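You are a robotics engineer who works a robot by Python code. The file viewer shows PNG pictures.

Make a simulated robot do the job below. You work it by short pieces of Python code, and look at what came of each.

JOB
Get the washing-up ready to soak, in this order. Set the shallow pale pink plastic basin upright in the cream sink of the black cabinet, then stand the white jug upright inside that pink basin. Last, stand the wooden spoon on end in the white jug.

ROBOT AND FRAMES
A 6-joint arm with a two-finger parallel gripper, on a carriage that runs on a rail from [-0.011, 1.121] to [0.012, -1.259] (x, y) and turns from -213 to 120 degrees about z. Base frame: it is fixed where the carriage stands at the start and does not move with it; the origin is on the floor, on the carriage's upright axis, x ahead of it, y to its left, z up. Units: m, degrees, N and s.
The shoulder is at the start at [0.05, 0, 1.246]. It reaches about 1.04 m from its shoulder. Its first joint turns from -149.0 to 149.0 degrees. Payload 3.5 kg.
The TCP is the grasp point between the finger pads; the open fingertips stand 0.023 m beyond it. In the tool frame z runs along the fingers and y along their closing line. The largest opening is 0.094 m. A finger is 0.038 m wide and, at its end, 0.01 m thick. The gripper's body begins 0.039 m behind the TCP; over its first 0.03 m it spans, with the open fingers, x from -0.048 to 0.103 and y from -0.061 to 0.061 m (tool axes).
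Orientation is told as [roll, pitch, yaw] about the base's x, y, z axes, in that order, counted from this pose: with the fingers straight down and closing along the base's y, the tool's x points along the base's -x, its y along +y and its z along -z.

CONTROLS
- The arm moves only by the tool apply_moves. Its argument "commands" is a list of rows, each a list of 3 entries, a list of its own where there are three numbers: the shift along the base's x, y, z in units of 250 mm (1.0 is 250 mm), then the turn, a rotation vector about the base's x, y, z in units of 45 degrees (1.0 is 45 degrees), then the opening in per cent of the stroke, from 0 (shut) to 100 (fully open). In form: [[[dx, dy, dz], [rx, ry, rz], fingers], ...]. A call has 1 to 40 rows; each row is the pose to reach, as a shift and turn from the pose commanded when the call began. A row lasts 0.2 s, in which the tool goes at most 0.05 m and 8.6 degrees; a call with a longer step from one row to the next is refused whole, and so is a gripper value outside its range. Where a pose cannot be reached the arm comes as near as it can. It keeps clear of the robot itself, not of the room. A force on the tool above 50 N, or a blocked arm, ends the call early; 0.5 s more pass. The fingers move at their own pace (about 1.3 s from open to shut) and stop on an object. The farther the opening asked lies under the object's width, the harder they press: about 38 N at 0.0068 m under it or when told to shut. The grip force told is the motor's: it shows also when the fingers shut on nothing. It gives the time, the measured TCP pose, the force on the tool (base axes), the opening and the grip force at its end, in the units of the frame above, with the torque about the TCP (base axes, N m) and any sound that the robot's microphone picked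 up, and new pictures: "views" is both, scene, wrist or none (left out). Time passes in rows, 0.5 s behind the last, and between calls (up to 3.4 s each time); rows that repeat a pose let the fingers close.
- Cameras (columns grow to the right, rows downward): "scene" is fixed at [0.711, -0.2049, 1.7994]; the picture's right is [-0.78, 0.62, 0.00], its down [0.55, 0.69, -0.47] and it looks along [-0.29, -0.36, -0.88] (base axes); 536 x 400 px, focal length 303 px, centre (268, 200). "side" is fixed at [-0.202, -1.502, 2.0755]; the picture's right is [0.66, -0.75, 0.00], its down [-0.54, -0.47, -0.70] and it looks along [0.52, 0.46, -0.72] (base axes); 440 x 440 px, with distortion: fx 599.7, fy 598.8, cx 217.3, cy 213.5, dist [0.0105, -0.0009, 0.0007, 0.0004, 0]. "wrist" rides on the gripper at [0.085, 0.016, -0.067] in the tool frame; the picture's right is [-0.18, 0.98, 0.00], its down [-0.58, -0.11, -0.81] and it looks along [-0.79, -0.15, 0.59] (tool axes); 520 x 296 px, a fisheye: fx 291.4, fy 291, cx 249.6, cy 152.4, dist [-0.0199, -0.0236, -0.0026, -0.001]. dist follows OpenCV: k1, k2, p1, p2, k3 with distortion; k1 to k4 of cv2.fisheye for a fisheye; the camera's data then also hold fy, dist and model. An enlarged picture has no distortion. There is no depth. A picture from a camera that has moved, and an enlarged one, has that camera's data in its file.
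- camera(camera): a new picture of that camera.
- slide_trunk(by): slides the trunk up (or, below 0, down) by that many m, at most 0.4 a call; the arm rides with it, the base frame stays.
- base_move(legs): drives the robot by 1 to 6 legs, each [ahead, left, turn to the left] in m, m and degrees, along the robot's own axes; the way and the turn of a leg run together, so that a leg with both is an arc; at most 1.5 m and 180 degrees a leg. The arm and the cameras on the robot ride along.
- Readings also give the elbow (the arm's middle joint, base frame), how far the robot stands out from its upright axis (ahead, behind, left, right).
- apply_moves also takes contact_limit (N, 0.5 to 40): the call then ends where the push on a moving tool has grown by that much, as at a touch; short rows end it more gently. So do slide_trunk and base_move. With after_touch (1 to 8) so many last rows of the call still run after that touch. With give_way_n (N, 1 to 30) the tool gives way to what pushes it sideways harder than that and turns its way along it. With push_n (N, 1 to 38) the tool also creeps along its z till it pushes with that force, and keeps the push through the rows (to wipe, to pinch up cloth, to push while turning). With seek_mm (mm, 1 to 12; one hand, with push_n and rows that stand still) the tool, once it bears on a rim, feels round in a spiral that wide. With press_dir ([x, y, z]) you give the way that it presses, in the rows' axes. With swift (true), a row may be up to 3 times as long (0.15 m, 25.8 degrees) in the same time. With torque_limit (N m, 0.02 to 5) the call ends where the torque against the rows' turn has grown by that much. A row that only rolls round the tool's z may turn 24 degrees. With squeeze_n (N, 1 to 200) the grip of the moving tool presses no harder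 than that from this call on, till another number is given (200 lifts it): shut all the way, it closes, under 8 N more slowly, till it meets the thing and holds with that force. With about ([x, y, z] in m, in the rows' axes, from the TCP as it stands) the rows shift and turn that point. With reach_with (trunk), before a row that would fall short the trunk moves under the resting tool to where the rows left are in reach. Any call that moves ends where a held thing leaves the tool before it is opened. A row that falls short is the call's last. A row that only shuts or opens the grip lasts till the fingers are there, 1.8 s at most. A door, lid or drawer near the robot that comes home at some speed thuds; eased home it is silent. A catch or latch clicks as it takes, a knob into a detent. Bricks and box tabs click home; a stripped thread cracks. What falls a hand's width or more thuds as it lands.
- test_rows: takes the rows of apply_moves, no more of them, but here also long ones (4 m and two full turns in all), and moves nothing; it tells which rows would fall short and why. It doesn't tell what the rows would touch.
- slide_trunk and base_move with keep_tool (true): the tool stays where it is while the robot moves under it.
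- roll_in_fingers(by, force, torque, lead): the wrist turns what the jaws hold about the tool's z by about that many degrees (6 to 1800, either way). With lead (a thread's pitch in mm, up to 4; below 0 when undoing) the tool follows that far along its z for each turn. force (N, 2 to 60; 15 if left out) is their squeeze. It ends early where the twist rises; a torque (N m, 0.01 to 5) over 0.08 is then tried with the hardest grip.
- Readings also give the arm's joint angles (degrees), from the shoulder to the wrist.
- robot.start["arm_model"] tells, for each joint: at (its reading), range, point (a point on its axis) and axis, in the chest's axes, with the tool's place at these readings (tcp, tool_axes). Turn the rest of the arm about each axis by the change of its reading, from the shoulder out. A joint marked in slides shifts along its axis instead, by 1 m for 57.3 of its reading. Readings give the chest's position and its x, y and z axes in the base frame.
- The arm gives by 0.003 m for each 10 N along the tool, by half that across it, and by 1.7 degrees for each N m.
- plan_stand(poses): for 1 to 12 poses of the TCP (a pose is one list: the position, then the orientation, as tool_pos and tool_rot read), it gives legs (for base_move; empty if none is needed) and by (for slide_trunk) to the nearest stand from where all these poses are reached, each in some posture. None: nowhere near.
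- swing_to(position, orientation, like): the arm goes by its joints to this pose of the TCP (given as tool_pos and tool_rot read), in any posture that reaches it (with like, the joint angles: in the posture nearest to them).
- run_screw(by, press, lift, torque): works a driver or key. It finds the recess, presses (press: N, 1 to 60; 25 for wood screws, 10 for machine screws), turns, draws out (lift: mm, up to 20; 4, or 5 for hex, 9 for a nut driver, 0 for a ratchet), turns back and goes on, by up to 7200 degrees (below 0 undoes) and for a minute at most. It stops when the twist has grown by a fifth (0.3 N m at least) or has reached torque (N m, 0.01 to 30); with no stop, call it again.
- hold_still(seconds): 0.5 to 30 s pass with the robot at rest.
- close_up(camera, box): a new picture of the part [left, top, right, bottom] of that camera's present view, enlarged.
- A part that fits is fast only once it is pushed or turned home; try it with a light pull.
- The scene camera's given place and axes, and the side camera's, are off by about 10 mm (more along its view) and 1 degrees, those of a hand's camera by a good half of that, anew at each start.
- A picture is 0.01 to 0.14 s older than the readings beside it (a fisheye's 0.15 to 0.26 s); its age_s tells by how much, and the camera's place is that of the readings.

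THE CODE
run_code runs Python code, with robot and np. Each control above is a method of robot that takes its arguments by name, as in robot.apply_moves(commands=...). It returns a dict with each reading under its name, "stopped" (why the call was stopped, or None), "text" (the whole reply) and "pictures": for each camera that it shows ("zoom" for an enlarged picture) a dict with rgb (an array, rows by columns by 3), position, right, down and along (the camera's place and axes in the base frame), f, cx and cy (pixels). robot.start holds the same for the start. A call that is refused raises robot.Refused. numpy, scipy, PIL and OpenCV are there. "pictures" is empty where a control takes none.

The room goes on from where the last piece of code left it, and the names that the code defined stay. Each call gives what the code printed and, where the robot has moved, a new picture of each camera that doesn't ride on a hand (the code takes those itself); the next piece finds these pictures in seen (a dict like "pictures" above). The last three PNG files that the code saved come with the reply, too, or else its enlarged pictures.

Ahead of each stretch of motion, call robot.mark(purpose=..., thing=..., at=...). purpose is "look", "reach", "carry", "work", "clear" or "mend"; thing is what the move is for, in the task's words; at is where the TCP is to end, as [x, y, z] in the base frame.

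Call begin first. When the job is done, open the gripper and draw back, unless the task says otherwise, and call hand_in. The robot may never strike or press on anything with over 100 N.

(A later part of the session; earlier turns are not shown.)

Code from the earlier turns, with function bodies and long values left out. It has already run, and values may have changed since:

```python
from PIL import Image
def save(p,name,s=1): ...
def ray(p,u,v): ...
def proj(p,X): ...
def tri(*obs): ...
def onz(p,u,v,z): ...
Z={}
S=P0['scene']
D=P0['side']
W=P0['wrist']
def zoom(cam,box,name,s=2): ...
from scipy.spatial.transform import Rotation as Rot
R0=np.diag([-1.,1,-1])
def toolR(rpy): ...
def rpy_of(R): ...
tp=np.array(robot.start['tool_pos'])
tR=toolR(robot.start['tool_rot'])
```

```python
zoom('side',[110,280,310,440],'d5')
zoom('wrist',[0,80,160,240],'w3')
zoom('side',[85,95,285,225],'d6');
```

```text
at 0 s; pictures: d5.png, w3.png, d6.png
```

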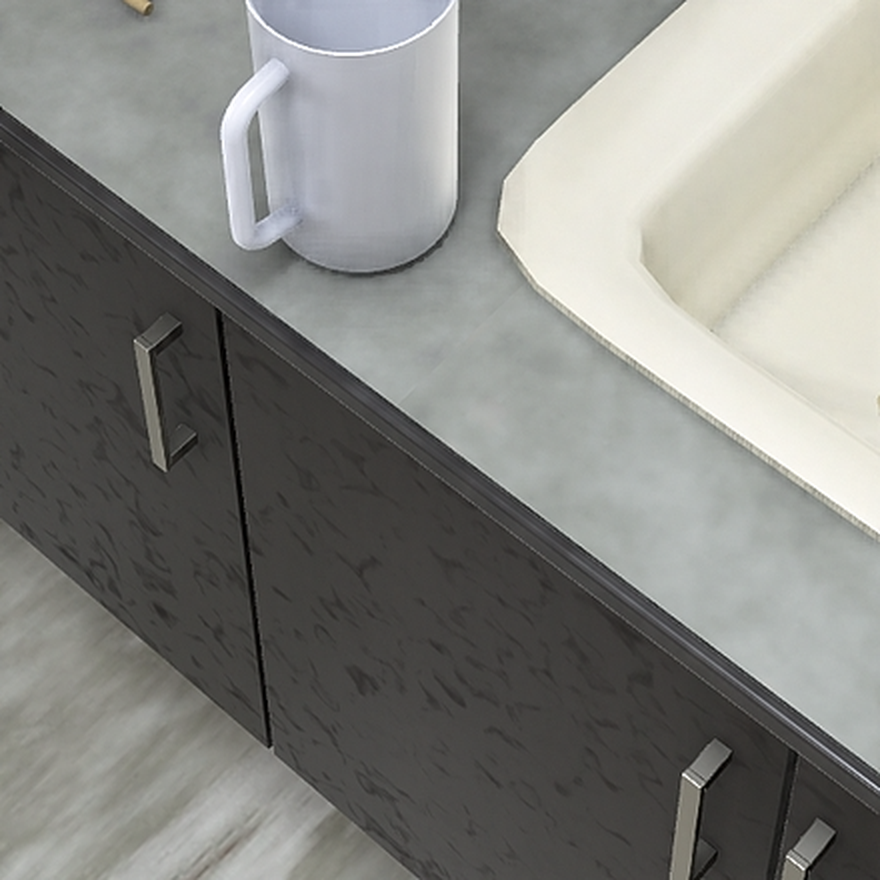

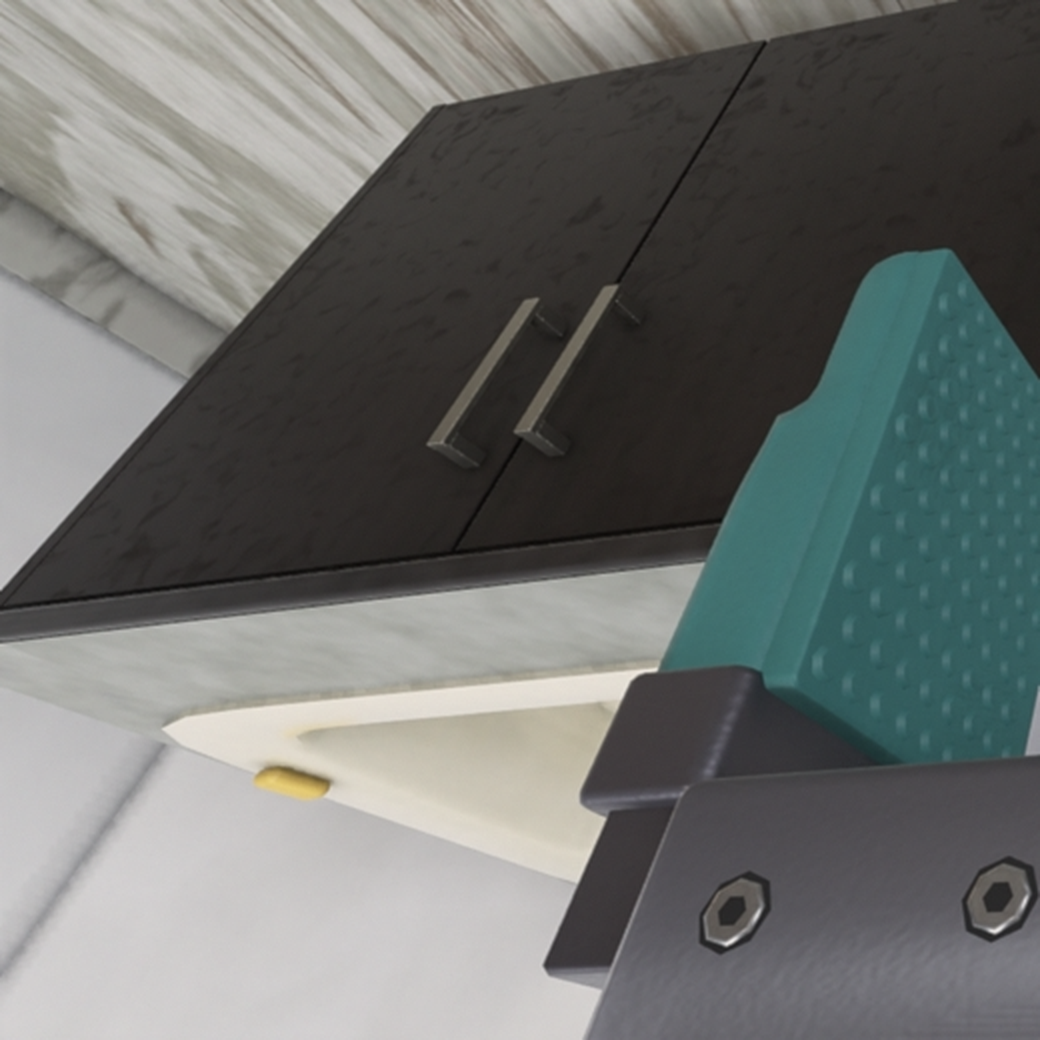

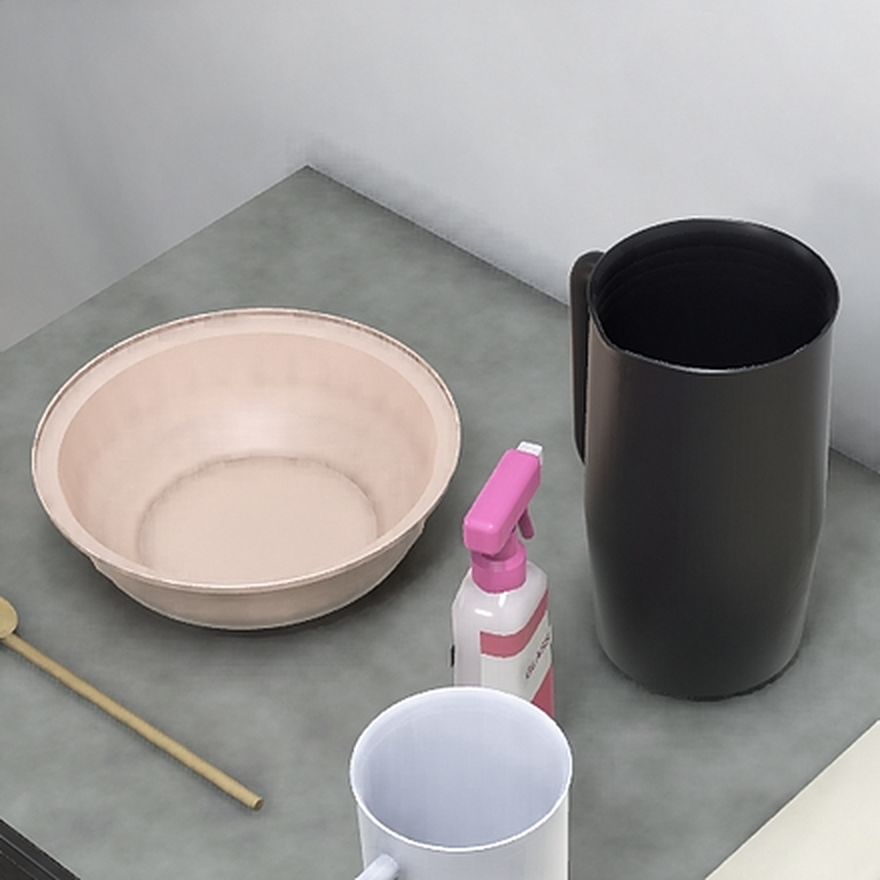

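```python
from scipy.optimize import least_squares
Z['S']=S;Z['D']=D;Z['W']=W
CAM={'s':0,'S':0,'d':1,'D':1,'w':2,'W':2}
def corr(p,c):
    # c: rotvec (camera axes) and shift (camera axes)
    q=dict(p);M=np.array([p['right'],p['down'],p['along']],float).T
    M2=M@Rot.from_rotvec(c[:3]).as_matrix()
    q['right'],q['down'],q['along']=M2.T
    q['position']=np.array(p['position'])+M@c[3:6]
    return q
pts={
 'sp_end':[('s3',737,651),('d3',48,509),('w1',376,685)],
 'sp_bowl':[('s5',186,116),('d4',704,523),('w1',835,640)],
 'drain':[('s2',634.5,541.5),('d2',594,699)],
 'over':[('s2',362,555),('d2',791,477)],
 'corner':[('s5',818,409),('d4',73,421),('w2',499,625)],
 'sponge':[('s5',432,456),('d4',470,273)],
 'h1t':[('d5',141,345),('w1',147,423)],
 'h1b':[('d5',159,466),('w1',175,271)],
 'h2t':[('d5',693,779),('w3',524,431)],
 'h3t':[('d5',796,859),('w3',437,444)],
 'doorb':[('d5',271,749),('w1',197,28)],
 'soap':[('s2',509,147),('w3',291,783)],
 'lever':[('s2',285,431),('d2',757,287)],
 'nozzle':[('s3',264,541),('d3',389,65)],
}
known=[('s4',256,584,(-.019,-.047,.023),4),('s4',240,570,(-.019,-.057,.023),4),('s4',459,745,(-.019,.047,.023),4),('s4',479,760,(-.019,.057,.023),4),
       ('W',278,189,(.019,-.047,.023),4),('W',343,295,(-.019,-.047,.023),4),('W',748,122,(.019,.047,.023),4),('W',728,250,(-.019,.047,.023),4)]
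# points on the counter's front edge (grey/black border), and on its ends
front=[('s5',818,409),('s5',441,0),('s2',711,17),('s2',1043,379),('s3',1072,722),('d4',73,421),('d4',677,880),('d5',0,106),('d5',880,783),('w2',499,625),('w1',866,511),('w1',93,599),('w3',0,642),('w3',702,562)]
end1=[('s5',818,409),('s5',413,800),('d4',751,0),('d6',307,166)]
back=[('d6',307,166),('d6',880,474),('s2',23,348),('s2',282,800),('S',410*.8,1000*.8),('d2',255,0)]
end2=[('s2',23,348),('s2',711,17)]
names=list(pts)
def sc(n): return Z[n]['f']*2
def resid(x,verbose=False):
    C=x[:18].reshape(3,6);h,th,xf,xb,y1,y2,dax=x[18:25];X=x[25:].reshape(-1,3)
    cp={n:corr(Z[n],C[CAM[n[0]]]) for n in Z}
    r=[]
    for i in range(3):
        k=1 if i<2 else .6
        r+=list(C[i,:3]/np.radians(.7*k))+list(C[i,3:]/(np.array([.007,.007,.012])*k))
    for n,Xi in zip(names,X):
        for c,u,v in pts[n]:
            e=(proj(cp[c],Xi)[0]*2-[u,v]);r+=list(e/2.)
            if verbose: print(n,c,e,Xi)
    for c,u,v,q,s in known:
        e=(proj(cp[c],tp+tR@np.array(q))[0]*2-[u,v]);r+=list(e/s)
        if verbose: print(c,e)
    e=proj(cp['s4'],np.array([0.0228,-0.5018,1.2449])+dax*np.array([0.9985,-0.0541,0]))[0]*2-[505,245];r+=list(e/2)
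    ex=np.array([np.cos(th),np.sin(th),0]);ey=np.array([-np.sin(th),np.cos(th),0])
    for L,a,b,off in ((front,ex,ey,xf),(back,ex,ey,xb),(end1,ey,ex,y1),(end2,ey,ex,y2)):
        for c,u,v in L:
            o,d=ray(cp[c],u/2,v/2);n=np.cross(b,a*off+[0,0,h]-o);n/=np.linalg.norm(n)
            r.append(n@d/0.0008)
            if verbose: print(c,round(r[-1],2),end='; ')
    r.append((X[0,2]-h-.005)/.002)
    return np.array(r)
x0=np.r_[np.zeros(18),.81,0,.38,1.,-.12,-1.6,.04,np.array([tri(*[(Z[c],u/2,v/2) for c,u,v in pts[n]])[0] for n in names]).ravel()]
sol=least_squares(resid,x0,x_scale=.01);resid(sol.x,True)
CC=sol.x[:18].reshape(3,6);print();print(np.degrees(CC[:,:3]),CC[:,3:],sol.x[18:25],sol.cost)
cov=np.linalg.inv(sol.jac.T@sol.jac);print(np.sqrt(np.diag(cov))[18:34])
```

```text
sp_end s3 [ 0.227  -0.2881] [ 0.4966 -0.6115  0.8135]
sp_end d3 [0.51   0.6005] [ 0.4966 -0.6115  0.8135]
sp_end w1 [0.9087 0.3365] [ 0.4966 -0.6115  0.8135]
sp_bowl s5 [0.1431 0.3377] [ 0.488  -0.3469  0.8174]
sp_bowl d4 [-0.2387  0.2137] [ 0.488  -0.3469  0.8174]
sp_bowl w1 [-0.5616  0.5147] [ 0.488  -0.3469  0.8174]
drain s2 [0.4625 0.0424] [ 0.7141 -1.2245  0.6816]
drain d2 [ 0.351  -0.2015] [ 0.7141 -1.2245  0.6816]
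over s2 [0.1435 0.0217] [ 0.8859 -1.2529  0.7847]
over d2 [ 0.1191 -0.0877] [ 0.8859 -1.2529  0.7847]
corner s5 [-0.0872 -0.3408] [ 0.3807 -0.1329  0.808 ]
corner d4 [ 0.3   -0.852] [ 0.3807 -0.1329  0.808 ]
corner w2 [ 0.0339 -0.894 ] [ 0.3807 -0.1329  0.808 ]
sponge s5 [-0.3039  0.0353] [ 0.5037 -0.2051  0.8368]
sponge d4 [-0.3092  0.0091] [ 0.5037 -0.2051  0.8368]
h1t d5 [ 0.0979 -0.4483] [ 0.3669 -0.7259  0.695 ]
h1t w1 [-0.2351 -0.3693] [ 0.3669 -0.7259  0.695 ]
h1b d5 [ 0.0743 -0.2318] [ 0.3655 -0.726   0.5573]
h1b w1 [-0.122  -0.2099] [ 0.3655 -0.726   0.5573]
h2t d5 [-0.2103  0.519 ] [ 0.3709 -1.1573  0.6947]
h2t w3 [0.3138 0.5834] [ 0.3709 -1.1573  0.6947]
h3t d5 [-0.387   0.9066] [ 0.3714 -1.2264  0.6957]
h3t w3 [0.5616 1.0655] [ 0.3714 -1.2264  0.6957]
doorb d5 [ 0.41   -0.7951] [ 0.3957 -0.7685  0.1663]
doorb w1 [-0.4369 -0.9015] [ 0.3957 -0.7685  0.1663]
soap s2 [-0.0328  1.2018] [ 0.6111 -1.5461  0.8244]
soap w3 [-0.7144  0.4807] [ 0.6111 -1.5461  0.8244]
lever s2 [0.7686 0.1326] [ 0.8572 -1.1984  0.9631]
lever d2 [ 0.6811 -0.5424] [ 0.8572 -1.1984  0.9631]
nozzle s3 [-0.5335 -0.0195] [ 0.675  -0.6876  1.0384]
nozzle d3 [-0.5652  0.2408] [ 0.675  -0.6876  1.0384]
s4 [3.5758 3.4253]
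s4 [-0.7048  1.4135]
s4 [-0.814  -0.7696]
s4 [1.2019 1.6122]
W [-0.0431 -1.2576]
W [2.2542 1.1364]
W [-2.2876 -1.4163]
W [0.1799 1.2524]
s5 0.1; s5 -0.0; s2 -0.65; s2 -1.48; s3 0.89; d4 0.42; d4 0.04; d5 -0.69; d5 1.09; w2 -0.01; w1 0.14; w1 0.67; w3 -0.34; w3 -0.81; d6 0.37; d6 -0.89; s2 -3.05; s2 6.62; S -2.67; d2 -0.93; s5 -0.67; s5 0.67; d4 0.3; d6 -0.41; s2 0.23; s2 -0.23; 
[[ 0.4531 -1.0572  0.3275]
 [-0.1348 -0.083   0.1334]
 [ 0.1284 -0.4606  0.1436]] [[-0.0004  0.0053 -0.0073]
 [ 0.0047  0.001   0.0079]
 [-0.0023 -0.0042  0.0031]] [ 0.8083  0.0044  0.3803  1.0095 -0.1339 -1.6111  0.0399] 42.35122745125825
[0.0019 0.0039 0.0028 0.0052 0.0021 0.0068 0.0013 0.0025 0.0021 0.0022
 0.0025 0.002  0.0022 0.0045 0.0046 0.0035]
at 0 s; pictures: none, as the robot has not moved
```

```python
back=[('d6',307,166),('d6',880,474),('s2',23,348),('S',410*.8,1000*.8),('d2',255,0)]
sol=least_squares(resid,sol.x,x_scale=.01)
CC=sol.x[:18].reshape(3,6);print(np.degrees(CC[:,:3]),CC[:,3:],sol.x[18:25],sol.cost)
for n,X in zip(names,sol.x[25:].reshape(-1,3)): print(n,X)
H=sol.x[18]
def C(n): return corr(Z[n],CC[CAM[n[0]]])
def fitcirc(obs,x0,fixz=None):
    def f(x):
        z=x[2] if fixz is None else fixz
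        return [np.linalg.norm(onz(C(c),u/2,v/2,z)[:2]-x[:2])-x[3] for c,u,v in obs]+[0 if fixz is None else x[2]-fixz]
    s=least_squares(f,x0);return s.x,np.abs(s.fun).max()
basin=[('s1',2*u,2*v) for u,v in [(64.5,238),(195,104),(326,236),(195,369),(100,328),(290,329)]]+[('d6',u,v) for u,v in [(31,465),(270,307),(462,435),(230,591),(90,557),(400,556)]]
print('basin rim',fitcirc(basin[:4]+basin[6:10],[.68,-.44,.89,.15]))
print('basin inner rim',fitcirc([('s1',2*u,2*v) for u,v in [(80,238),(196,118.5),(311,236),(196,352)]]+[('d6',u,v) for u,v in [(57,468),(268,332),(437,445)]],[.68,-.44,.89,.15]))
print('basin floor',fitcirc([('s1',2*u,2*v) for u,v in [(134,245),(203,173.5),(272,243),(203,315)]]+[('d6',u,v) for u,v in [(139,540),(265,456),(379,522)]],[.68,-.44,.81,.08]))
print('jug rim',fitcirc([('s3',u,v) for u,v in [(371,180),(505,70),(614,158),(480,263)]]+[('d3',u,v) for u,v in [(163,468),(305,363),(441,462),(300,569)]],[.5,-.8,1.,.06]))
print('jug base',fitcirc([('s3',u,v) for u,v in [(545,463),(480,443),(625,432),(649,390)]]+[('d3',u,v) for u,v in [(315,839),(240,820),(400,808),(433,755)]],[.5,-.8,.81,.06],H+.003))
print('black rim',fitcirc([('d6',u,v) for u,v in [(588,295),(712,217),(841,297),(720,374)]]+[('S',u*.8,v*.8) for u,v in [(237,545),(320,467),(300,595)]],[.8,-.7,1.1,.08]))
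print('sink outer',[onz(C('s2'),u/2,v/2,H+.012) for u,v in [(640,120),(970,500),(765,778),(560,103),(115,322),(86,395),(230,690)]])
print('sink inner',[onz(C('s2'),u/2,v/2,H+.014) for u,v in [(630,185),(905,520),(912,555),(885,592),(715,700),(585,170),(270,310),(248,350)]])
print('sink inner side',[onz(C('d2'),u/2,v/2,H+.014) for u,v in [(190,570),(560,850),(170,475),(385,275),(490,272),(880,484)]])
print('sink floor',[onz(C('s2'),u/2,v/2,.69) for u,v in [(665,312),(885,590),(610,313),(400,425),(415,540),(515,700)]])
print('sink floor side',[onz(C('d2'),u/2,v/2,.69) for u,v in [(225,590),(400,410),(465,420),(880,685)]])
print('spout',tri((C('s2'),405/2,455/2),(C('d2'),700/2,383/2)),tri((C('s2'),409/2,490/2),(C('d2'),700/2,412/2)))
print('tap top',tri((C('s2'),162/2,520/2),(C('d2'),820/2,222/2)))
print('handle top',tri((C('s3'),657/2,125/2),(C('d3'),155/2,655/2)),'bot',tri((C('s3'),676/2,240/2),(C('d3'),172/2,795/2)))
print('spray top',tri((C('s3'),370/2,412/2),(C('d3'),328/2,160/2)))
```

```text
[[ 0.3274 -0.9976  0.3104]
 [-0.0181 -0.0753  0.0555]
 [ 0.0408 -0.35    0.1164]] [[-0.0013  0.0035 -0.0078]
 [ 0.0038  0.0028  0.0095]
 [-0.0026 -0.0044  0.0033]] [ 0.8088  0.0057  0.38    1.0116 -0.1336 -1.6076  0.0399] 9.59697873646476
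sp_end [ 0.4971 -0.6104  0.8142]
sp_bowl [ 0.4883 -0.346   0.8181]
drain [ 0.7149 -1.2223  0.6822]
over [ 0.8863 -1.2506  0.7856]
corner [ 0.3809 -0.132   0.8085]
sponge [ 0.5039 -0.2043  0.8376]
h1t [ 0.3678 -0.7249  0.6957]
h1b [ 0.3666 -0.725   0.5581]
h2t [ 0.3722 -1.1558  0.6952]
h3t [ 0.3728 -1.2248  0.6961]
doorb [ 0.3976 -0.7671  0.1676]
soap [ 0.6114 -1.5413  0.8256]
lever [ 0.8573 -1.1963  0.9638]
nozzle [ 0.675  -0.6866  1.0394]
basin rim (array([ 0.6747, -0.4238,  0.8961,  0.1455]), np.float64(0.0017342821082614035))
basin inner rim (array([ 0.6744, -0.4242,  0.8886,  0.1287]), np.float64(0.0009494855940956892))
basin floor (array([ 0.6742, -0.4247,  0.8111,  0.0835]), np.float64(0.0009635601983624398))
jug rim (array([ 0.4777, -0.8151,  1.0141,  0.0599]), np.float64(0.00021758835997052334))
jug base (array([ 0.4784, -0.8144,  0.8118,  0.0542]), np.float64(0.001963484860507847))
black rim (array([ 0.8066, -0.7167,  1.094 ,  0.0757]), np.float64(0.0009789965895508207))
sink outer [array([ 0.506 , -1.5061,  0.8208]), array([ 0.4988, -0.9699,  0.8208]), array([ 0.7344, -0.8574,  0.8208]), array([ 0.5515, -1.5715,  0.8208]), array([ 0.9486, -1.5653,  0.8208]), array([ 0.9923, -1.5024,  0.8208]), array([ 0.9997, -1.1609,  0.8208])]
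sink inner [array([ 0.5493, -1.4361,  0.8228]), array([ 0.5471, -0.9833,  0.8228]), array([ 0.5594, -0.9526,  0.8228]), array([ 0.5918, -0.9368,  0.8228]), array([ 0.7321, -0.9334,  0.8228]), array([ 0.5714, -1.4774,  0.8228]), array([ 0.8438, -1.4941,  0.8228]), array([ 0.8736, -1.4634,  0.8228])]
sink inner side [array([ 0.5336, -1.0063,  0.8228]), array([ 0.5221, -1.2899,  0.8228]), array([ 0.5843, -0.9491,  0.8228]), array([ 0.8259, -0.9521,  0.8228]), array([ 0.8781, -1.0067,  0.8228]), array([ 0.8891, -1.3048,  0.8228])]
sink floor [array([ 0.5756, -1.4329,  0.69  ]), array([ 0.5739, -1.0381,  0.69  ]), array([ 0.6158, -1.4642,  0.69  ]), array([ 0.8205, -1.462 ,  0.69  ]), array([ 0.8602, -1.3347,  0.69  ]), array([ 0.8602, -1.134 ,  0.69  ])]
sink floor side [array([ 0.6145, -0.9825,  0.69  ]), array([ 0.8298, -0.9812,  0.69  ]), array([ 0.8541, -1.0232,  0.69  ]), array([ 0.8483, -1.3637,  0.69  ])]
spout (array([ 0.8109, -1.193 ,  0.9056]), [0.0031537214375305803, 0.0031537214375303253]) (array([ 0.823 , -1.1968,  0.8703]), [0.0006000934794479263, 0.0006000934794479461])
tap top (array([ 0.9518, -1.1943,  0.9475]), [9.424216563257648e-05, 9.424216563251852e-05])
handle top (array([ 0.3833, -0.8158,  0.9706]), [0.0001860932691203849, 0.0001860932691201778]) bot (array([ 0.3839, -0.8156,  0.8704]), [0.0008810323554918218, 0.0008810323554918549])
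spray top (array([ 0.6052, -0.7122,  1.0415]), [0.00011613874528359316, 0.00011613874528372923])
at 0 s; pictures: none, as the robot has not moved
```

```python
zoom('side',[85,150,150,215],'d7')
zoom('side',[140,145,205,210],'d8')
zoom('scene',[350,40,536,300],'s6');
print(robot.test_rows(commands=[[[1,0.4,-0.4],[0,0,0],100],[[2.6,0.8,-0.8],[-0.75,0,0],100],[[2.6,0.8,0.6],[-0.75,0,0],100]])['text'])
```

```text
would fall short: row 1, 2, 3 (row 1: the arm can't take that pose from this posture; short by 0.284 m and 0.0 degrees; no clear posture reaches the last pose from here; with reach_with the robot looks for a place from which the rows are in reach)
at 0 s; pictures: scene, side, d7.png, d8.png, s6.png
```

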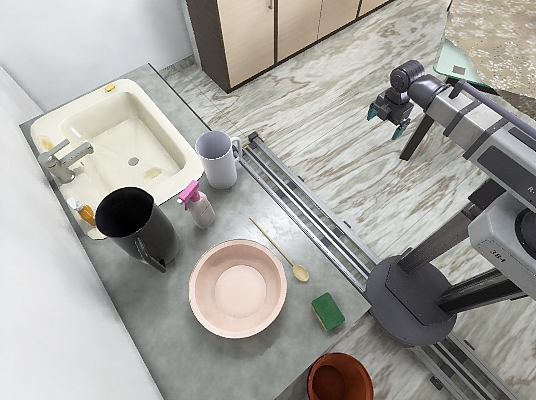

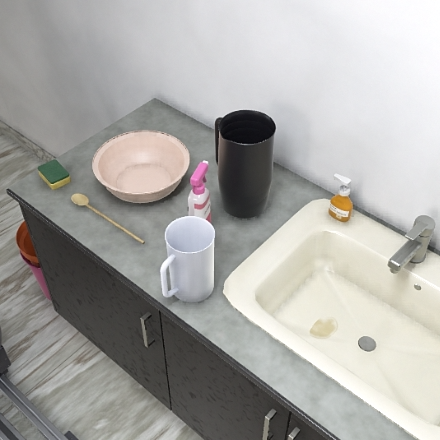

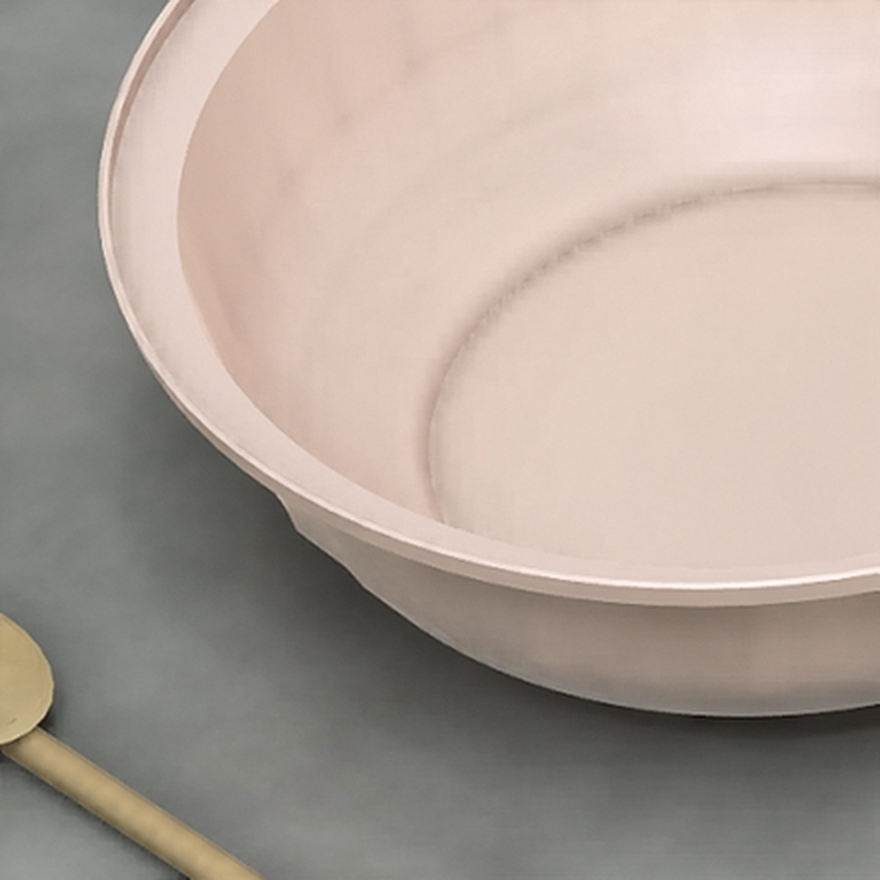

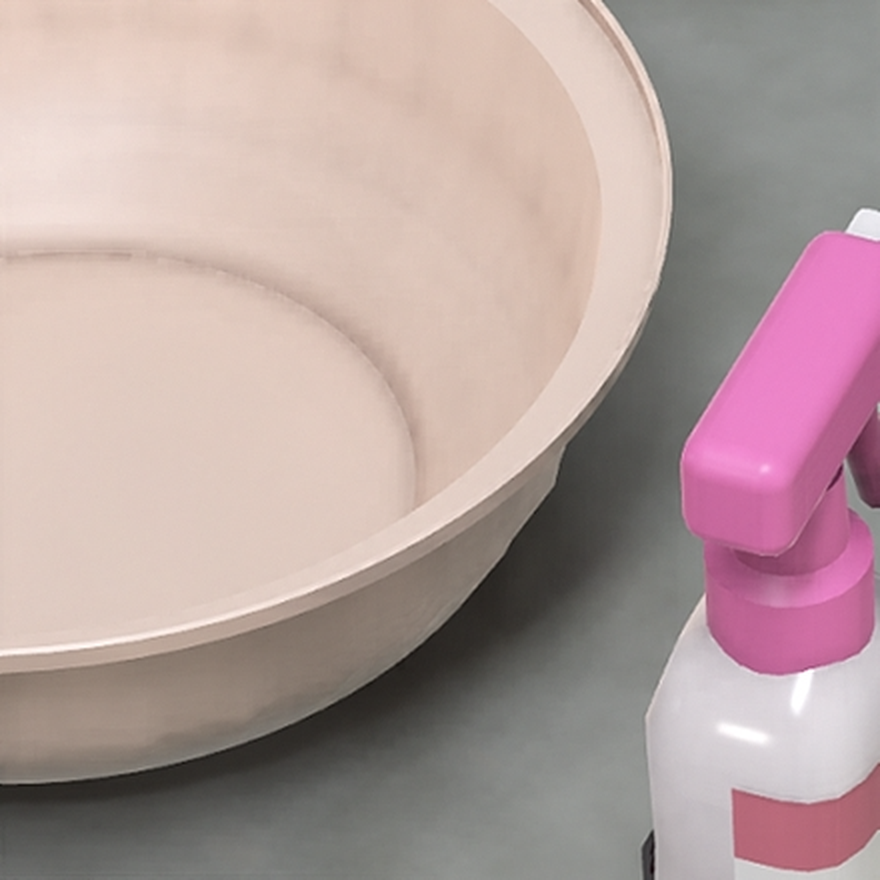

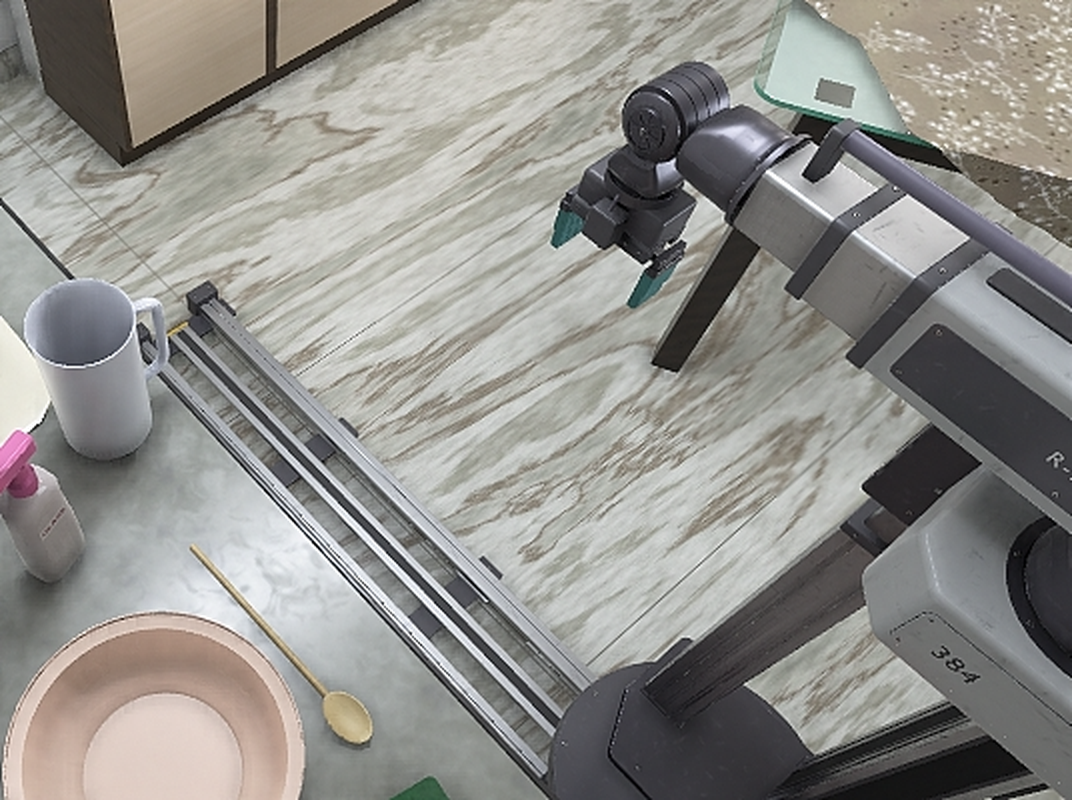

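```python
def T(*rows):
    print(rows,'->',robot.test_rows(commands=[[list(np.array(r[0])/.25),list(np.array(r[1])/45),100] for r in rows])['text'])
for dz in (-.01,-.03,-.05,-.1,-.2,.03,.1,.19):
    T(((0,0,dz),(0,0,0)))
T(((.25,.1,0),(0,0,0)))
T(((.25,.1,0),(0,0,0)),((.65,.2,0),(0,0,0)))
T(((0,0,0),(-20,0,0)))
T(((0,0,0),(0,0,45)))
print(robot.plan_stand(poses=[[.6745,-.295,.875,-33,0,0]]))
```

```text
(((0, 0, -0.01), (0, 0, 0)),) -> would fall short: row 1 (row 1: the arm can't take that pose from this posture; short by 0.01 m and 0.0 degrees; no clear posture reaches the last pose from here; with reach_with the robot looks for a place from which the rows are in reach)
(((0, 0, -0.03), (0, 0, 0)),) -> would fall short: row 1 (row 1: the arm can't take that pose from this posture; short by 0.03 m and 0.0 degrees; no clear posture reaches the last pose from here; with reach_with the robot looks for a place from which the rows are in reach)
(((0, 0, -0.05), (0, 0, 0)),) -> would fall short: row 1 (row 1: the arm can't take that pose from this posture; short by 0.049 m and 0.0 degrees; the last pose is in reach with the trunk moved by -0.05 m; with reach_with the robot looks for a place from which the rows are in reach)
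(((0, 0, -0.1), (0, 0, 0)),) -> would fall short: row 1 (row 1: the arm can't take that pose from this posture; short by 0.099 m and 0.0 degrees; the last pose is in reach with the trunk moved by -0.1 m; with reach_with the robot looks for a place from which the rows are in reach)
(((0, 0, -0.2), (0, 0, 0)),) -> would fall short: row 1 (row 1: the arm can't take that pose from this posture; short by 0.199 m and 0.0 degrees; the last pose is in reach with the trunk moved by -0.2 m; with reach_with the robot looks for a place from which the rows are in reach)
(((0, 0, 0.03), (0, 0, 0)),) -> would fall short: row 1 (row 1: the arm can't take that pose from this posture; short by 0.03 m and 0.0 degrees; no clear posture reaches the last pose from here; with reach_with the robot looks for a place from which the rows are in reach)
(((0, 0, 0.1), (0, 0, 0)),) -> would fall short: row 1 (row 1: the arm can't take that pose from this posture; short by 0.101 m and 0.0 degrees; the last pose is in reach with the trunk moved by 0.1 m; with reach_with the robot looks for a place from which the rows are in reach)
(((0, 0, 0.19), (0, 0, 0)),) -> would fall short: row 1 (row 1: the arm can't take that pose from this posture; short by 0.191 m and 0.0 degrees; no clear posture reaches the last pose from here; with reach_with the robot looks for a place from which the rows are in reach)
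(((0.25, 0.1, 0), (0, 0, 0)),) -> every row is in reach
(((0.25, 0.1, 0), (0, 0, 0)), ((0.65, 0.2, 0), (0, 0, 0))) -> every row is in reach
(((0, 0, 0), (-20, 0, 0)),) -> would fall short: row 1 (row 1: the arm can't take that pose from this posture; short by 0.002 m and 10.0 degrees; no clear posture reaches the last pose from here; it does with the tool turned by [15.0, 0.0, 0.0] degrees about the base axes; with reach_with the robot looks for a place from which the rows are in reach)
(((0, 0, 0), (0, 0, 45)),) -> every row is in reach
{'stopped': None, 'text': 'legs: None\nby: None', 'legs': None, 'by': None, 'pictures': {}}
at 0 s; pictures: scene, side
```

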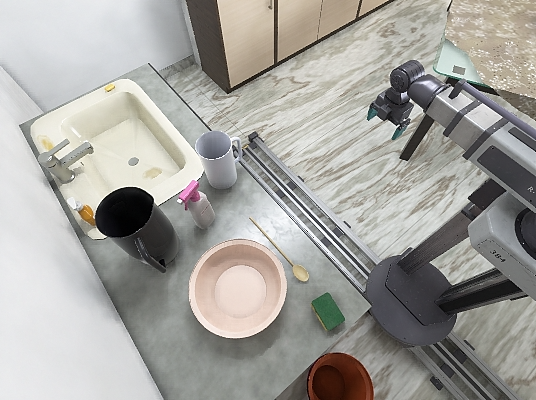

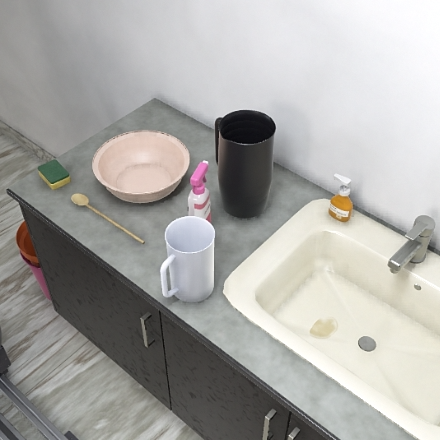

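```python
bc=np.array([.6745,-.4241])
def rz(c,u,v,zs): return [round(float(np.linalg.norm(onz(C(c),u/2,v/2,z)[:2]-bc)),4) for z in zs]
zs=[.809,.82,.83,.84,.85,.86,.87,.88,.889,.896]
print(zs)
for c,u,v in [('d7',281,497),('d7',299,533),('d7',345,568),('d7',367,592),('d7',450,650),('d7',600,703),('d7',730,717),('d8',556,484),('d8',510,548),('d8',400,662),('d8',563,447),('w1',527,802),('w1',545,776),('w1',600,745),('w1',720,725),('w1',820,741),('w1',866,777),('d7',730,606),('d7',730,587),('d7',98,200)]:
    print(c,u,v,rz(c,u,v,zs))
# boom: distance of its silhouettes from its axis
ax=np.array([-0.0541,-0.9985,0]);lat=np.array([0.9985,-0.0541,0]);o0=np.array([.05,0,1.2449])
def boom(c,u,v,sgn):
    o,d=ray(C(c),u/2,v/2)
    n=lat-sgn*np.array([0,0,1.]);t=(o0-o)@n/(d@n);X=o+t*d-o0
    return X@ax,X@lat,X[2]
print('lower corners',[np.round(boom('s6',u,v,-1),3) for u,v in [(738,228),(792,292),(803,300),(853,362),(930,420)]])
print('upper corners',[np.round(boom('s6',u,v,1),3) for u,v in [(770,177),(838,222),(870,250),(922,278)]])
```

```text
[0.809, 0.82, 0.83, 0.84, 0.85, 0.86, 0.87, 0.88, 0.889, 0.896]
d7 281 497 [0.1173, 0.1172, 0.1182, 0.1202, 0.1232, 0.127, 0.1317, 0.1371, 0.1425, 0.147]
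d7 299 533 [0.1148, 0.116, 0.1182, 0.1214, 0.1254, 0.1302, 0.1357, 0.1419, 0.1479, 0.1529]
d7 345 568 [0.1079, 0.1108, 0.1144, 0.119, 0.1243, 0.1303, 0.1369, 0.144, 0.1507, 0.1562]
d7 367 592 [0.1063, 0.1102, 0.1147, 0.12, 0.126, 0.1326, 0.1397, 0.1473, 0.1544, 0.1601]
d7 450 650 [0.1012, 0.1079, 0.1146, 0.1219, 0.1297, 0.1378, 0.1462, 0.1549, 0.1629, 0.1692]
d7 600 703 [0.0959, 0.1056, 0.1147, 0.1239, 0.1334, 0.1429, 0.1526, 0.1624, 0.1712, 0.1781]
d7 730 717 [0.0936, 0.1046, 0.1146, 0.1247, 0.1348, 0.145, 0.1551, 0.1653, 0.1745, 0.1816]
d8 556 484 [0.1146, 0.1158, 0.1179, 0.121, 0.1249, 0.1297, 0.1352, 0.1413, 0.1473, 0.1522]
d8 510 548 [0.1064, 0.1099, 0.1141, 0.1192, 0.1249, 0.1313, 0.1383, 0.1457, 0.1527, 0.1583]
d8 400 662 [0.0985, 0.1062, 0.1139, 0.1219, 0.1303, 0.139, 0.1479, 0.157, 0.1654, 0.172]
d8 563 447 [0.1169, 0.1167, 0.1177, 0.1196, 0.1226, 0.1264, 0.1311, 0.1364, 0.1419, 0.1464]
w1 527 802 [0.1172, 0.1124, 0.113, 0.1185, 0.128, 0.1408, 0.1562, 0.1733, 0.1899, 0.2034]
w1 545 776 [0.0984, 0.1043, 0.1139, 0.1267, 0.1418, 0.1586, 0.1765, 0.1953, 0.2127, 0.2266]
w1 600 745 [0.0819, 0.0999, 0.1177, 0.1363, 0.1555, 0.1751, 0.1949, 0.2149, 0.233, 0.2471]
w1 720 725 [0.0778, 0.0988, 0.1183, 0.1382, 0.1582, 0.1782, 0.1984, 0.2187, 0.2369, 0.2511]
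w1 820 741 [0.0974, 0.1046, 0.1152, 0.1286, 0.1442, 0.1612, 0.1793, 0.1982, 0.2157, 0.2296]
w1 866 777 [0.132, 0.1225, 0.1186, 0.1195, 0.1251, 0.1349, 0.148, 0.1637, 0.1794, 0.1925]
d7 730 606 [0.0589, 0.0699, 0.0801, 0.0904, 0.1007, 0.1111, 0.1215, 0.1319, 0.1413, 0.1487]
d7 730 587 [0.053, 0.064, 0.0741, 0.0844, 0.0948, 0.1052, 0.1156, 0.1261, 0.1356, 0.1429]
d7 98 200 [0.1894, 0.1812, 0.1742, 0.1678, 0.162, 0.1569, 0.1526, 0.149, 0.1467, 0.1453]
lower corners [array([ 0.393,  0.029, -0.029]), array([ 0.324,  0.038, -0.038]), array([ 0.313,  0.037, -0.037]), array([ 0.252,  0.046, -0.046]), array([ 0.184,  0.045, -0.045])]
upper corners [array([0.397, 0.016, 0.016]), array([0.329, 0.034, 0.034]), array([0.302, 0.017, 0.017]), array([0.256, 0.052, 0.052])]
at 0 s; pictures: none, as the robot has not moved
```

```python
LW=0.172
last=dict(robot.start)
def show(r):
    global last
    last=r
    print({k:r.get(k) for k in ('stopped','time','tool_pos','tool_rot','wrist_force','torque','width','grip_force','joint angles','robot x, y, heading','chest position')})
    ex=[l for l in r['text'].split('\n') if l.split(':')[0] not in robot.start]
    if ex: print(ex)
    return r
def prof(n,ramp=.3):
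    t=(np.arange(2000)+.5)/2000
    v=np.minimum(1,np.minimum(t,1-t)/ramp);v=.5-.5*np.cos(np.pi*v)
    s=np.r_[0,np.cumsum(v)];s/=s[-1]
    return np.interp(np.arange(1,n+1)/n,np.linspace(0,1,2001),s)
def level_rows(xy,rpy,g0,g1=None,via=None,vmax=.042,wmax=7.,nmin=3,start=None):
    # the wrist keeps its height; the TCP ends over xy with orientation rpy (None: as it is)
    st=start or last
    p0=np.array(st['tool_pos'],float);Ra=toolR(st['tool_rot']);Rb=Ra if rpy is None else toolR(rpy)
    g1=g0 if g1 is None else g1
    w0=p0-LW*Ra[:,2];w1=np.r_[np.array(xy)-LW*Rb[:2,2],w0[2]]
    wm=(w0+w1)/2 if via is None else np.r_[via,w0[2]]
    rv=Rot.from_matrix(Rb@Ra.T).as_rotvec()
    for n in range(nmin,41):
        ss=prof(n);P=[p0]
        for s in ss: P.append((1-s)**2*w0+2*s*(1-s)*wm+s*s*w1+LW*(Rot.from_rotvec(rv*s).as_matrix()@Ra)[:,2])
        if np.linalg.norm(np.diff(P,axis=0),axis=1).max()<=vmax and np.diff(np.r_[0,ss]).max()*np.degrees(np.linalg.norm(rv))<=wmax: break
    return [[((p-p0)/.25).tolist(),(np.degrees(rv)*s/45).tolist(),float(g0+(g1-g0)*s)] for p,s in zip(P[1:],ss)],P[-1]
gB=np.array([bc[0],bc[1]+.1306,.8815])
rows,end=level_rows(gB[:2]+[0,.005],[-34,0,0],100)
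t=robot.test_rows(commands=rows)['text'];print(len(rows),end,t)
if t.startswith('every'):
    robot.mark(purpose='reach',thing='pale pink plastic basin',at=end.tolist())
    r=show(robot.apply_moves(commands=rows,views='wrist'))
    save(r['pictures']['wrist'],'w.png',2)
```

```text
24 [ 0.6745 -0.2885  1.1019] every row is in reach
{'stopped': None, 'time': 5.3, 'tool_pos': [0.6747, -0.2892, 1.1042], 'tool_rot': [-33.9, 0.0, 0.3], 'wrist_force': [-0.1, 0.7, -0.4], 'torque': [-0.01, 0.02, -0.02], 'width': 0.0941, 'grip_force': 0.0, 'joint angles': [17.2, 0.0, 7.3, 7.3, -32.7, -80.4, -14.7], 'robot x, y, heading': [0.0022, 0.0015, -0.1], 'chest position': [-0.0001, -0.0004, 1.2454]}
["joints allow a turn about the tool's z of: [180.0, -150.0]"]
at 5 s; pictures: scene, side, w.png
```

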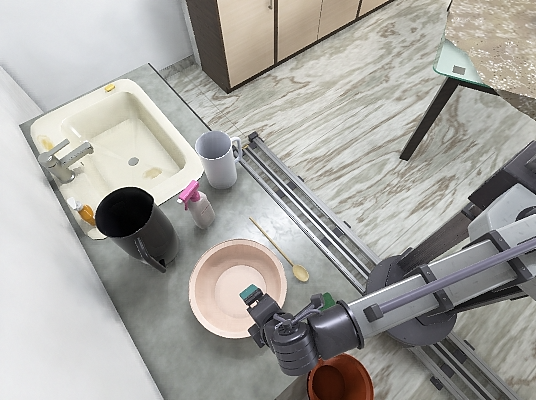

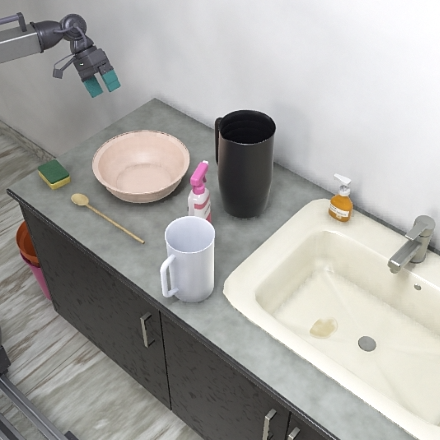

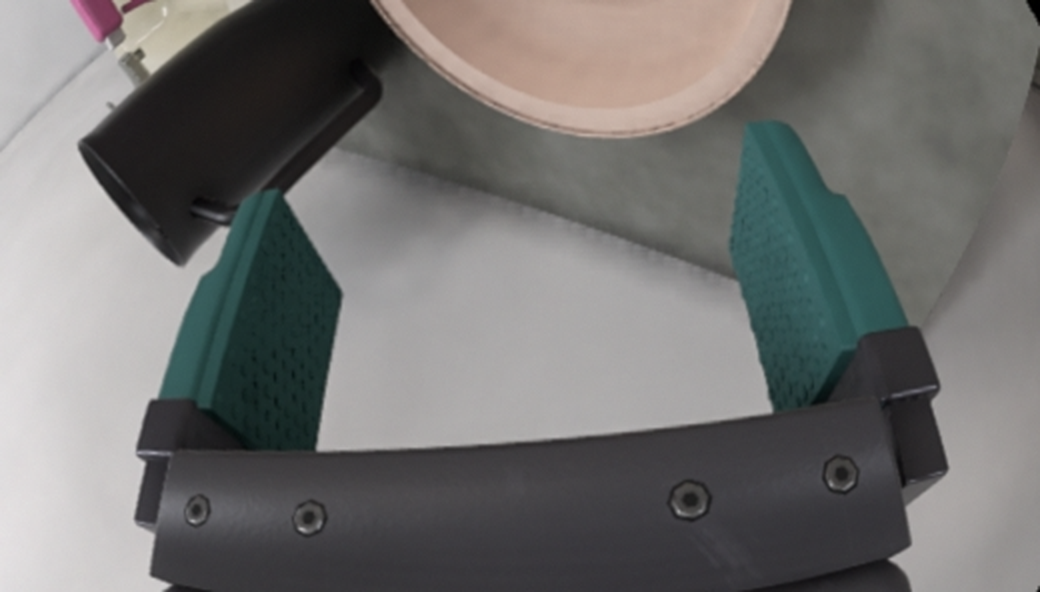

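```python
from PIL import ImageDraw
def circ(c,z,r,n=72):
    a=np.linspace(0,2*np.pi,n,endpoint=False);return np.c_[c[0]+r*np.cos(a),c[1]+r*np.sin(a),np.full(n,z)]
def tips(st=None):
    st=st or last;p=np.array(st['tool_pos']);R=toolR(st['tool_rot']);h=st['width']/2
    return np.array([p+R@np.array([x,y,z]) for x in (-.019,.019) for y in (-h-.01,-h,h,h+.01) for z in (.023,)]+[p+R@np.array([x,y,-.023]) for x in (-.019,.019) for y in (-h,h)])
def over(n,X,fn=None,s=2):
    p=C(n);im=Image.fromarray(p['rgb'].astype(np.uint8));im=im.resize((im.width*s,im.height*s),Image.LANCZOS);d=ImageDraw.Draw(im)
    X=np.array(X);X=X[(X-p['position'])@p['along']>.01]
    for u,v in proj(p,X)*s: d.ellipse([u-1.5,v-1.5,u+1.5,v+1.5],fill=(255,0,0))
    im.save((fn or n)+'.png')
Z['w4']=r['pictures']['wrist'];st1=last
zoom('side',[45,10,135,100],'d9');zoom('scene',[215,270,335,380],'s7')
X=np.r_[tips(),circ(bc,.896,.1455)]
over('w4',np.r_[X,circ([.8066,-.7167],1.094,.0757,24)]);over('d9',X);over('s7',X)
```

```text
at 5 s; pictures: w4.png, d9.png, s7.png
```

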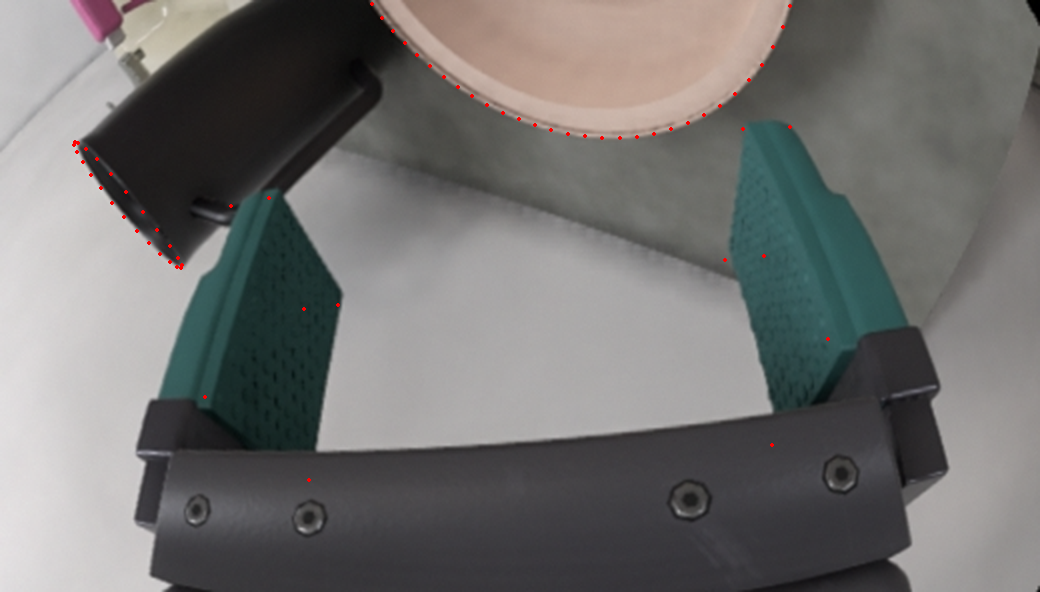

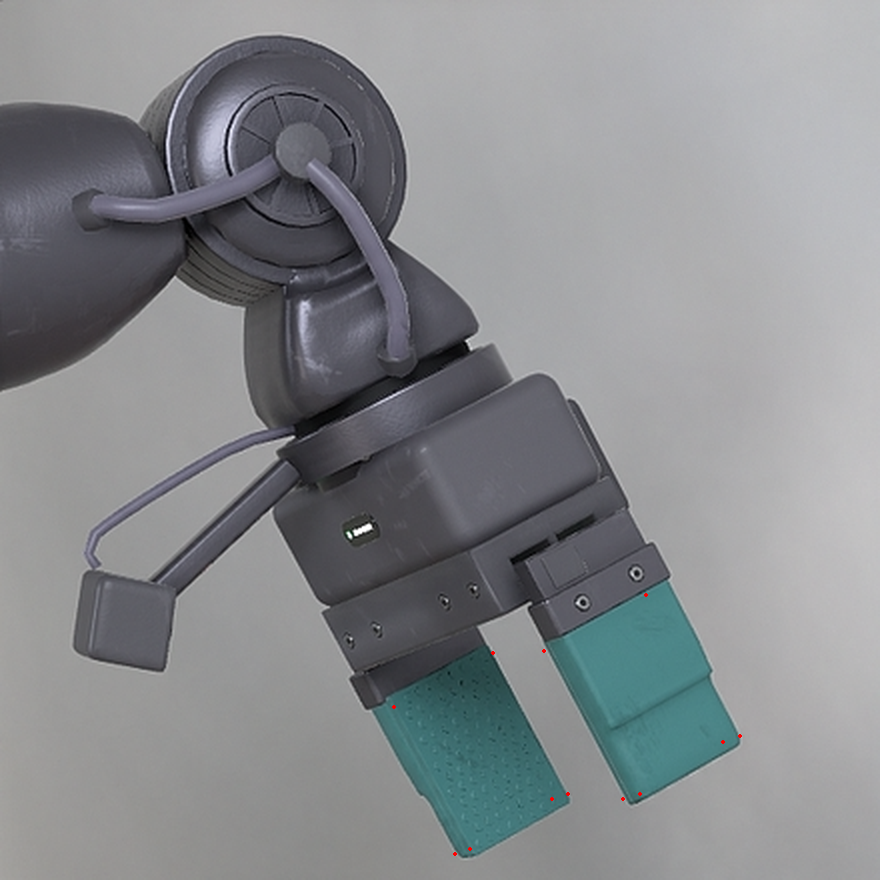

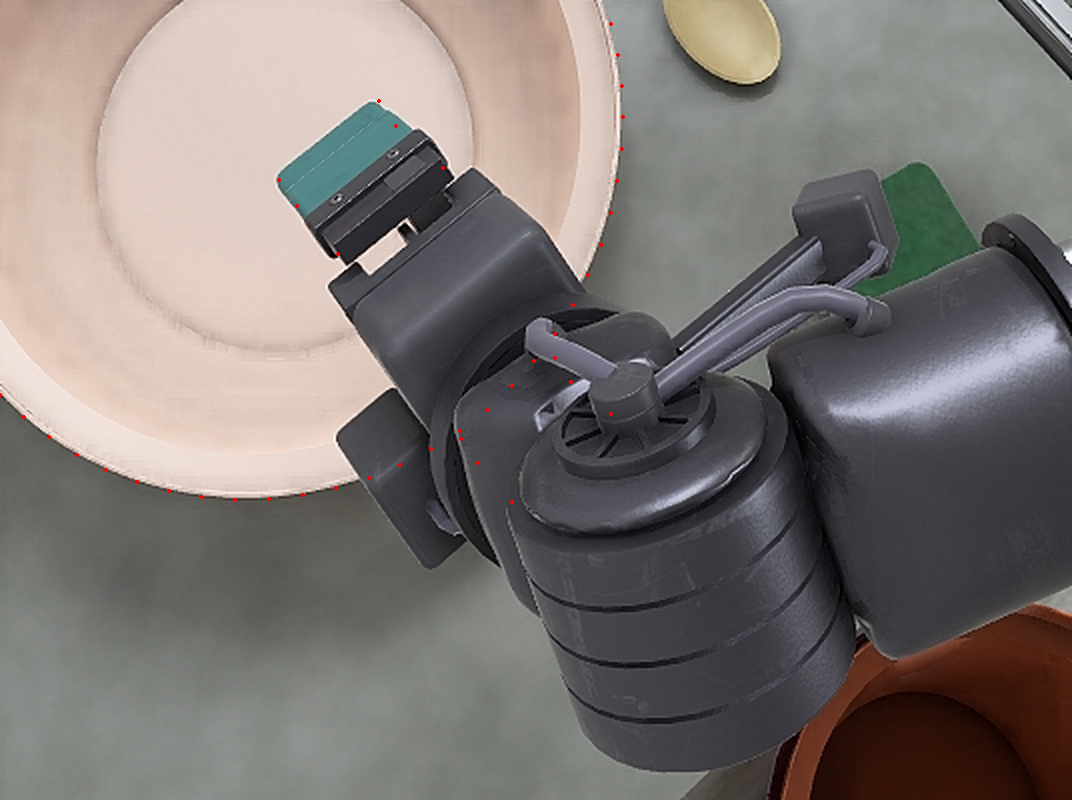

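```python
def camtcp(p,st=None):
    st=st or last
    return np.array(p['position'])-toolR(st['tool_rot'])@np.array([.085,.016,-.067])
print(camtcp(Z['w4']))
robot.mark(purpose='reach',thing='pale pink plastic basin',at=[.6745,-.2885,.8815])
r=show(robot.slide_trunk(by=-.2218))
Z['w5']=robot.camera(camera='wrist')['pictures']['wrist'];print(camtcp(Z['w5']))
over('w5',np.r_[circ(bc,.896,.1455,144),circ(bc,.8886,.1287,144)])
zoom('side',[60,70,200,210],'d10');
```

```text
[ 0.6747 -0.2888  1.1031]
{'stopped': None, 'time': 8.2, 'tool_pos': [0.6756, -0.2888, 0.8816], 'tool_rot': [-34.2, -0.1, 0.3], 'wrist_force': [0.2, 0.8, 2.5], 'torque': [-0.14, -0.06, 0.04], 'width': 0.0941, 'grip_force': 0.0, 'joint angles': [17.1, 0.0, 7.3, 7.3, -33.0, -80.3, -14.5], 'robot x, y, heading': [0.0022, 0.0015, -0.1], 'chest position': [-0.0005, -0.0001, 1.0244]}
[ 0.6743 -0.2903  0.881 ]
at 8 s; pictures: scene, side, w5.png, d10.png
```

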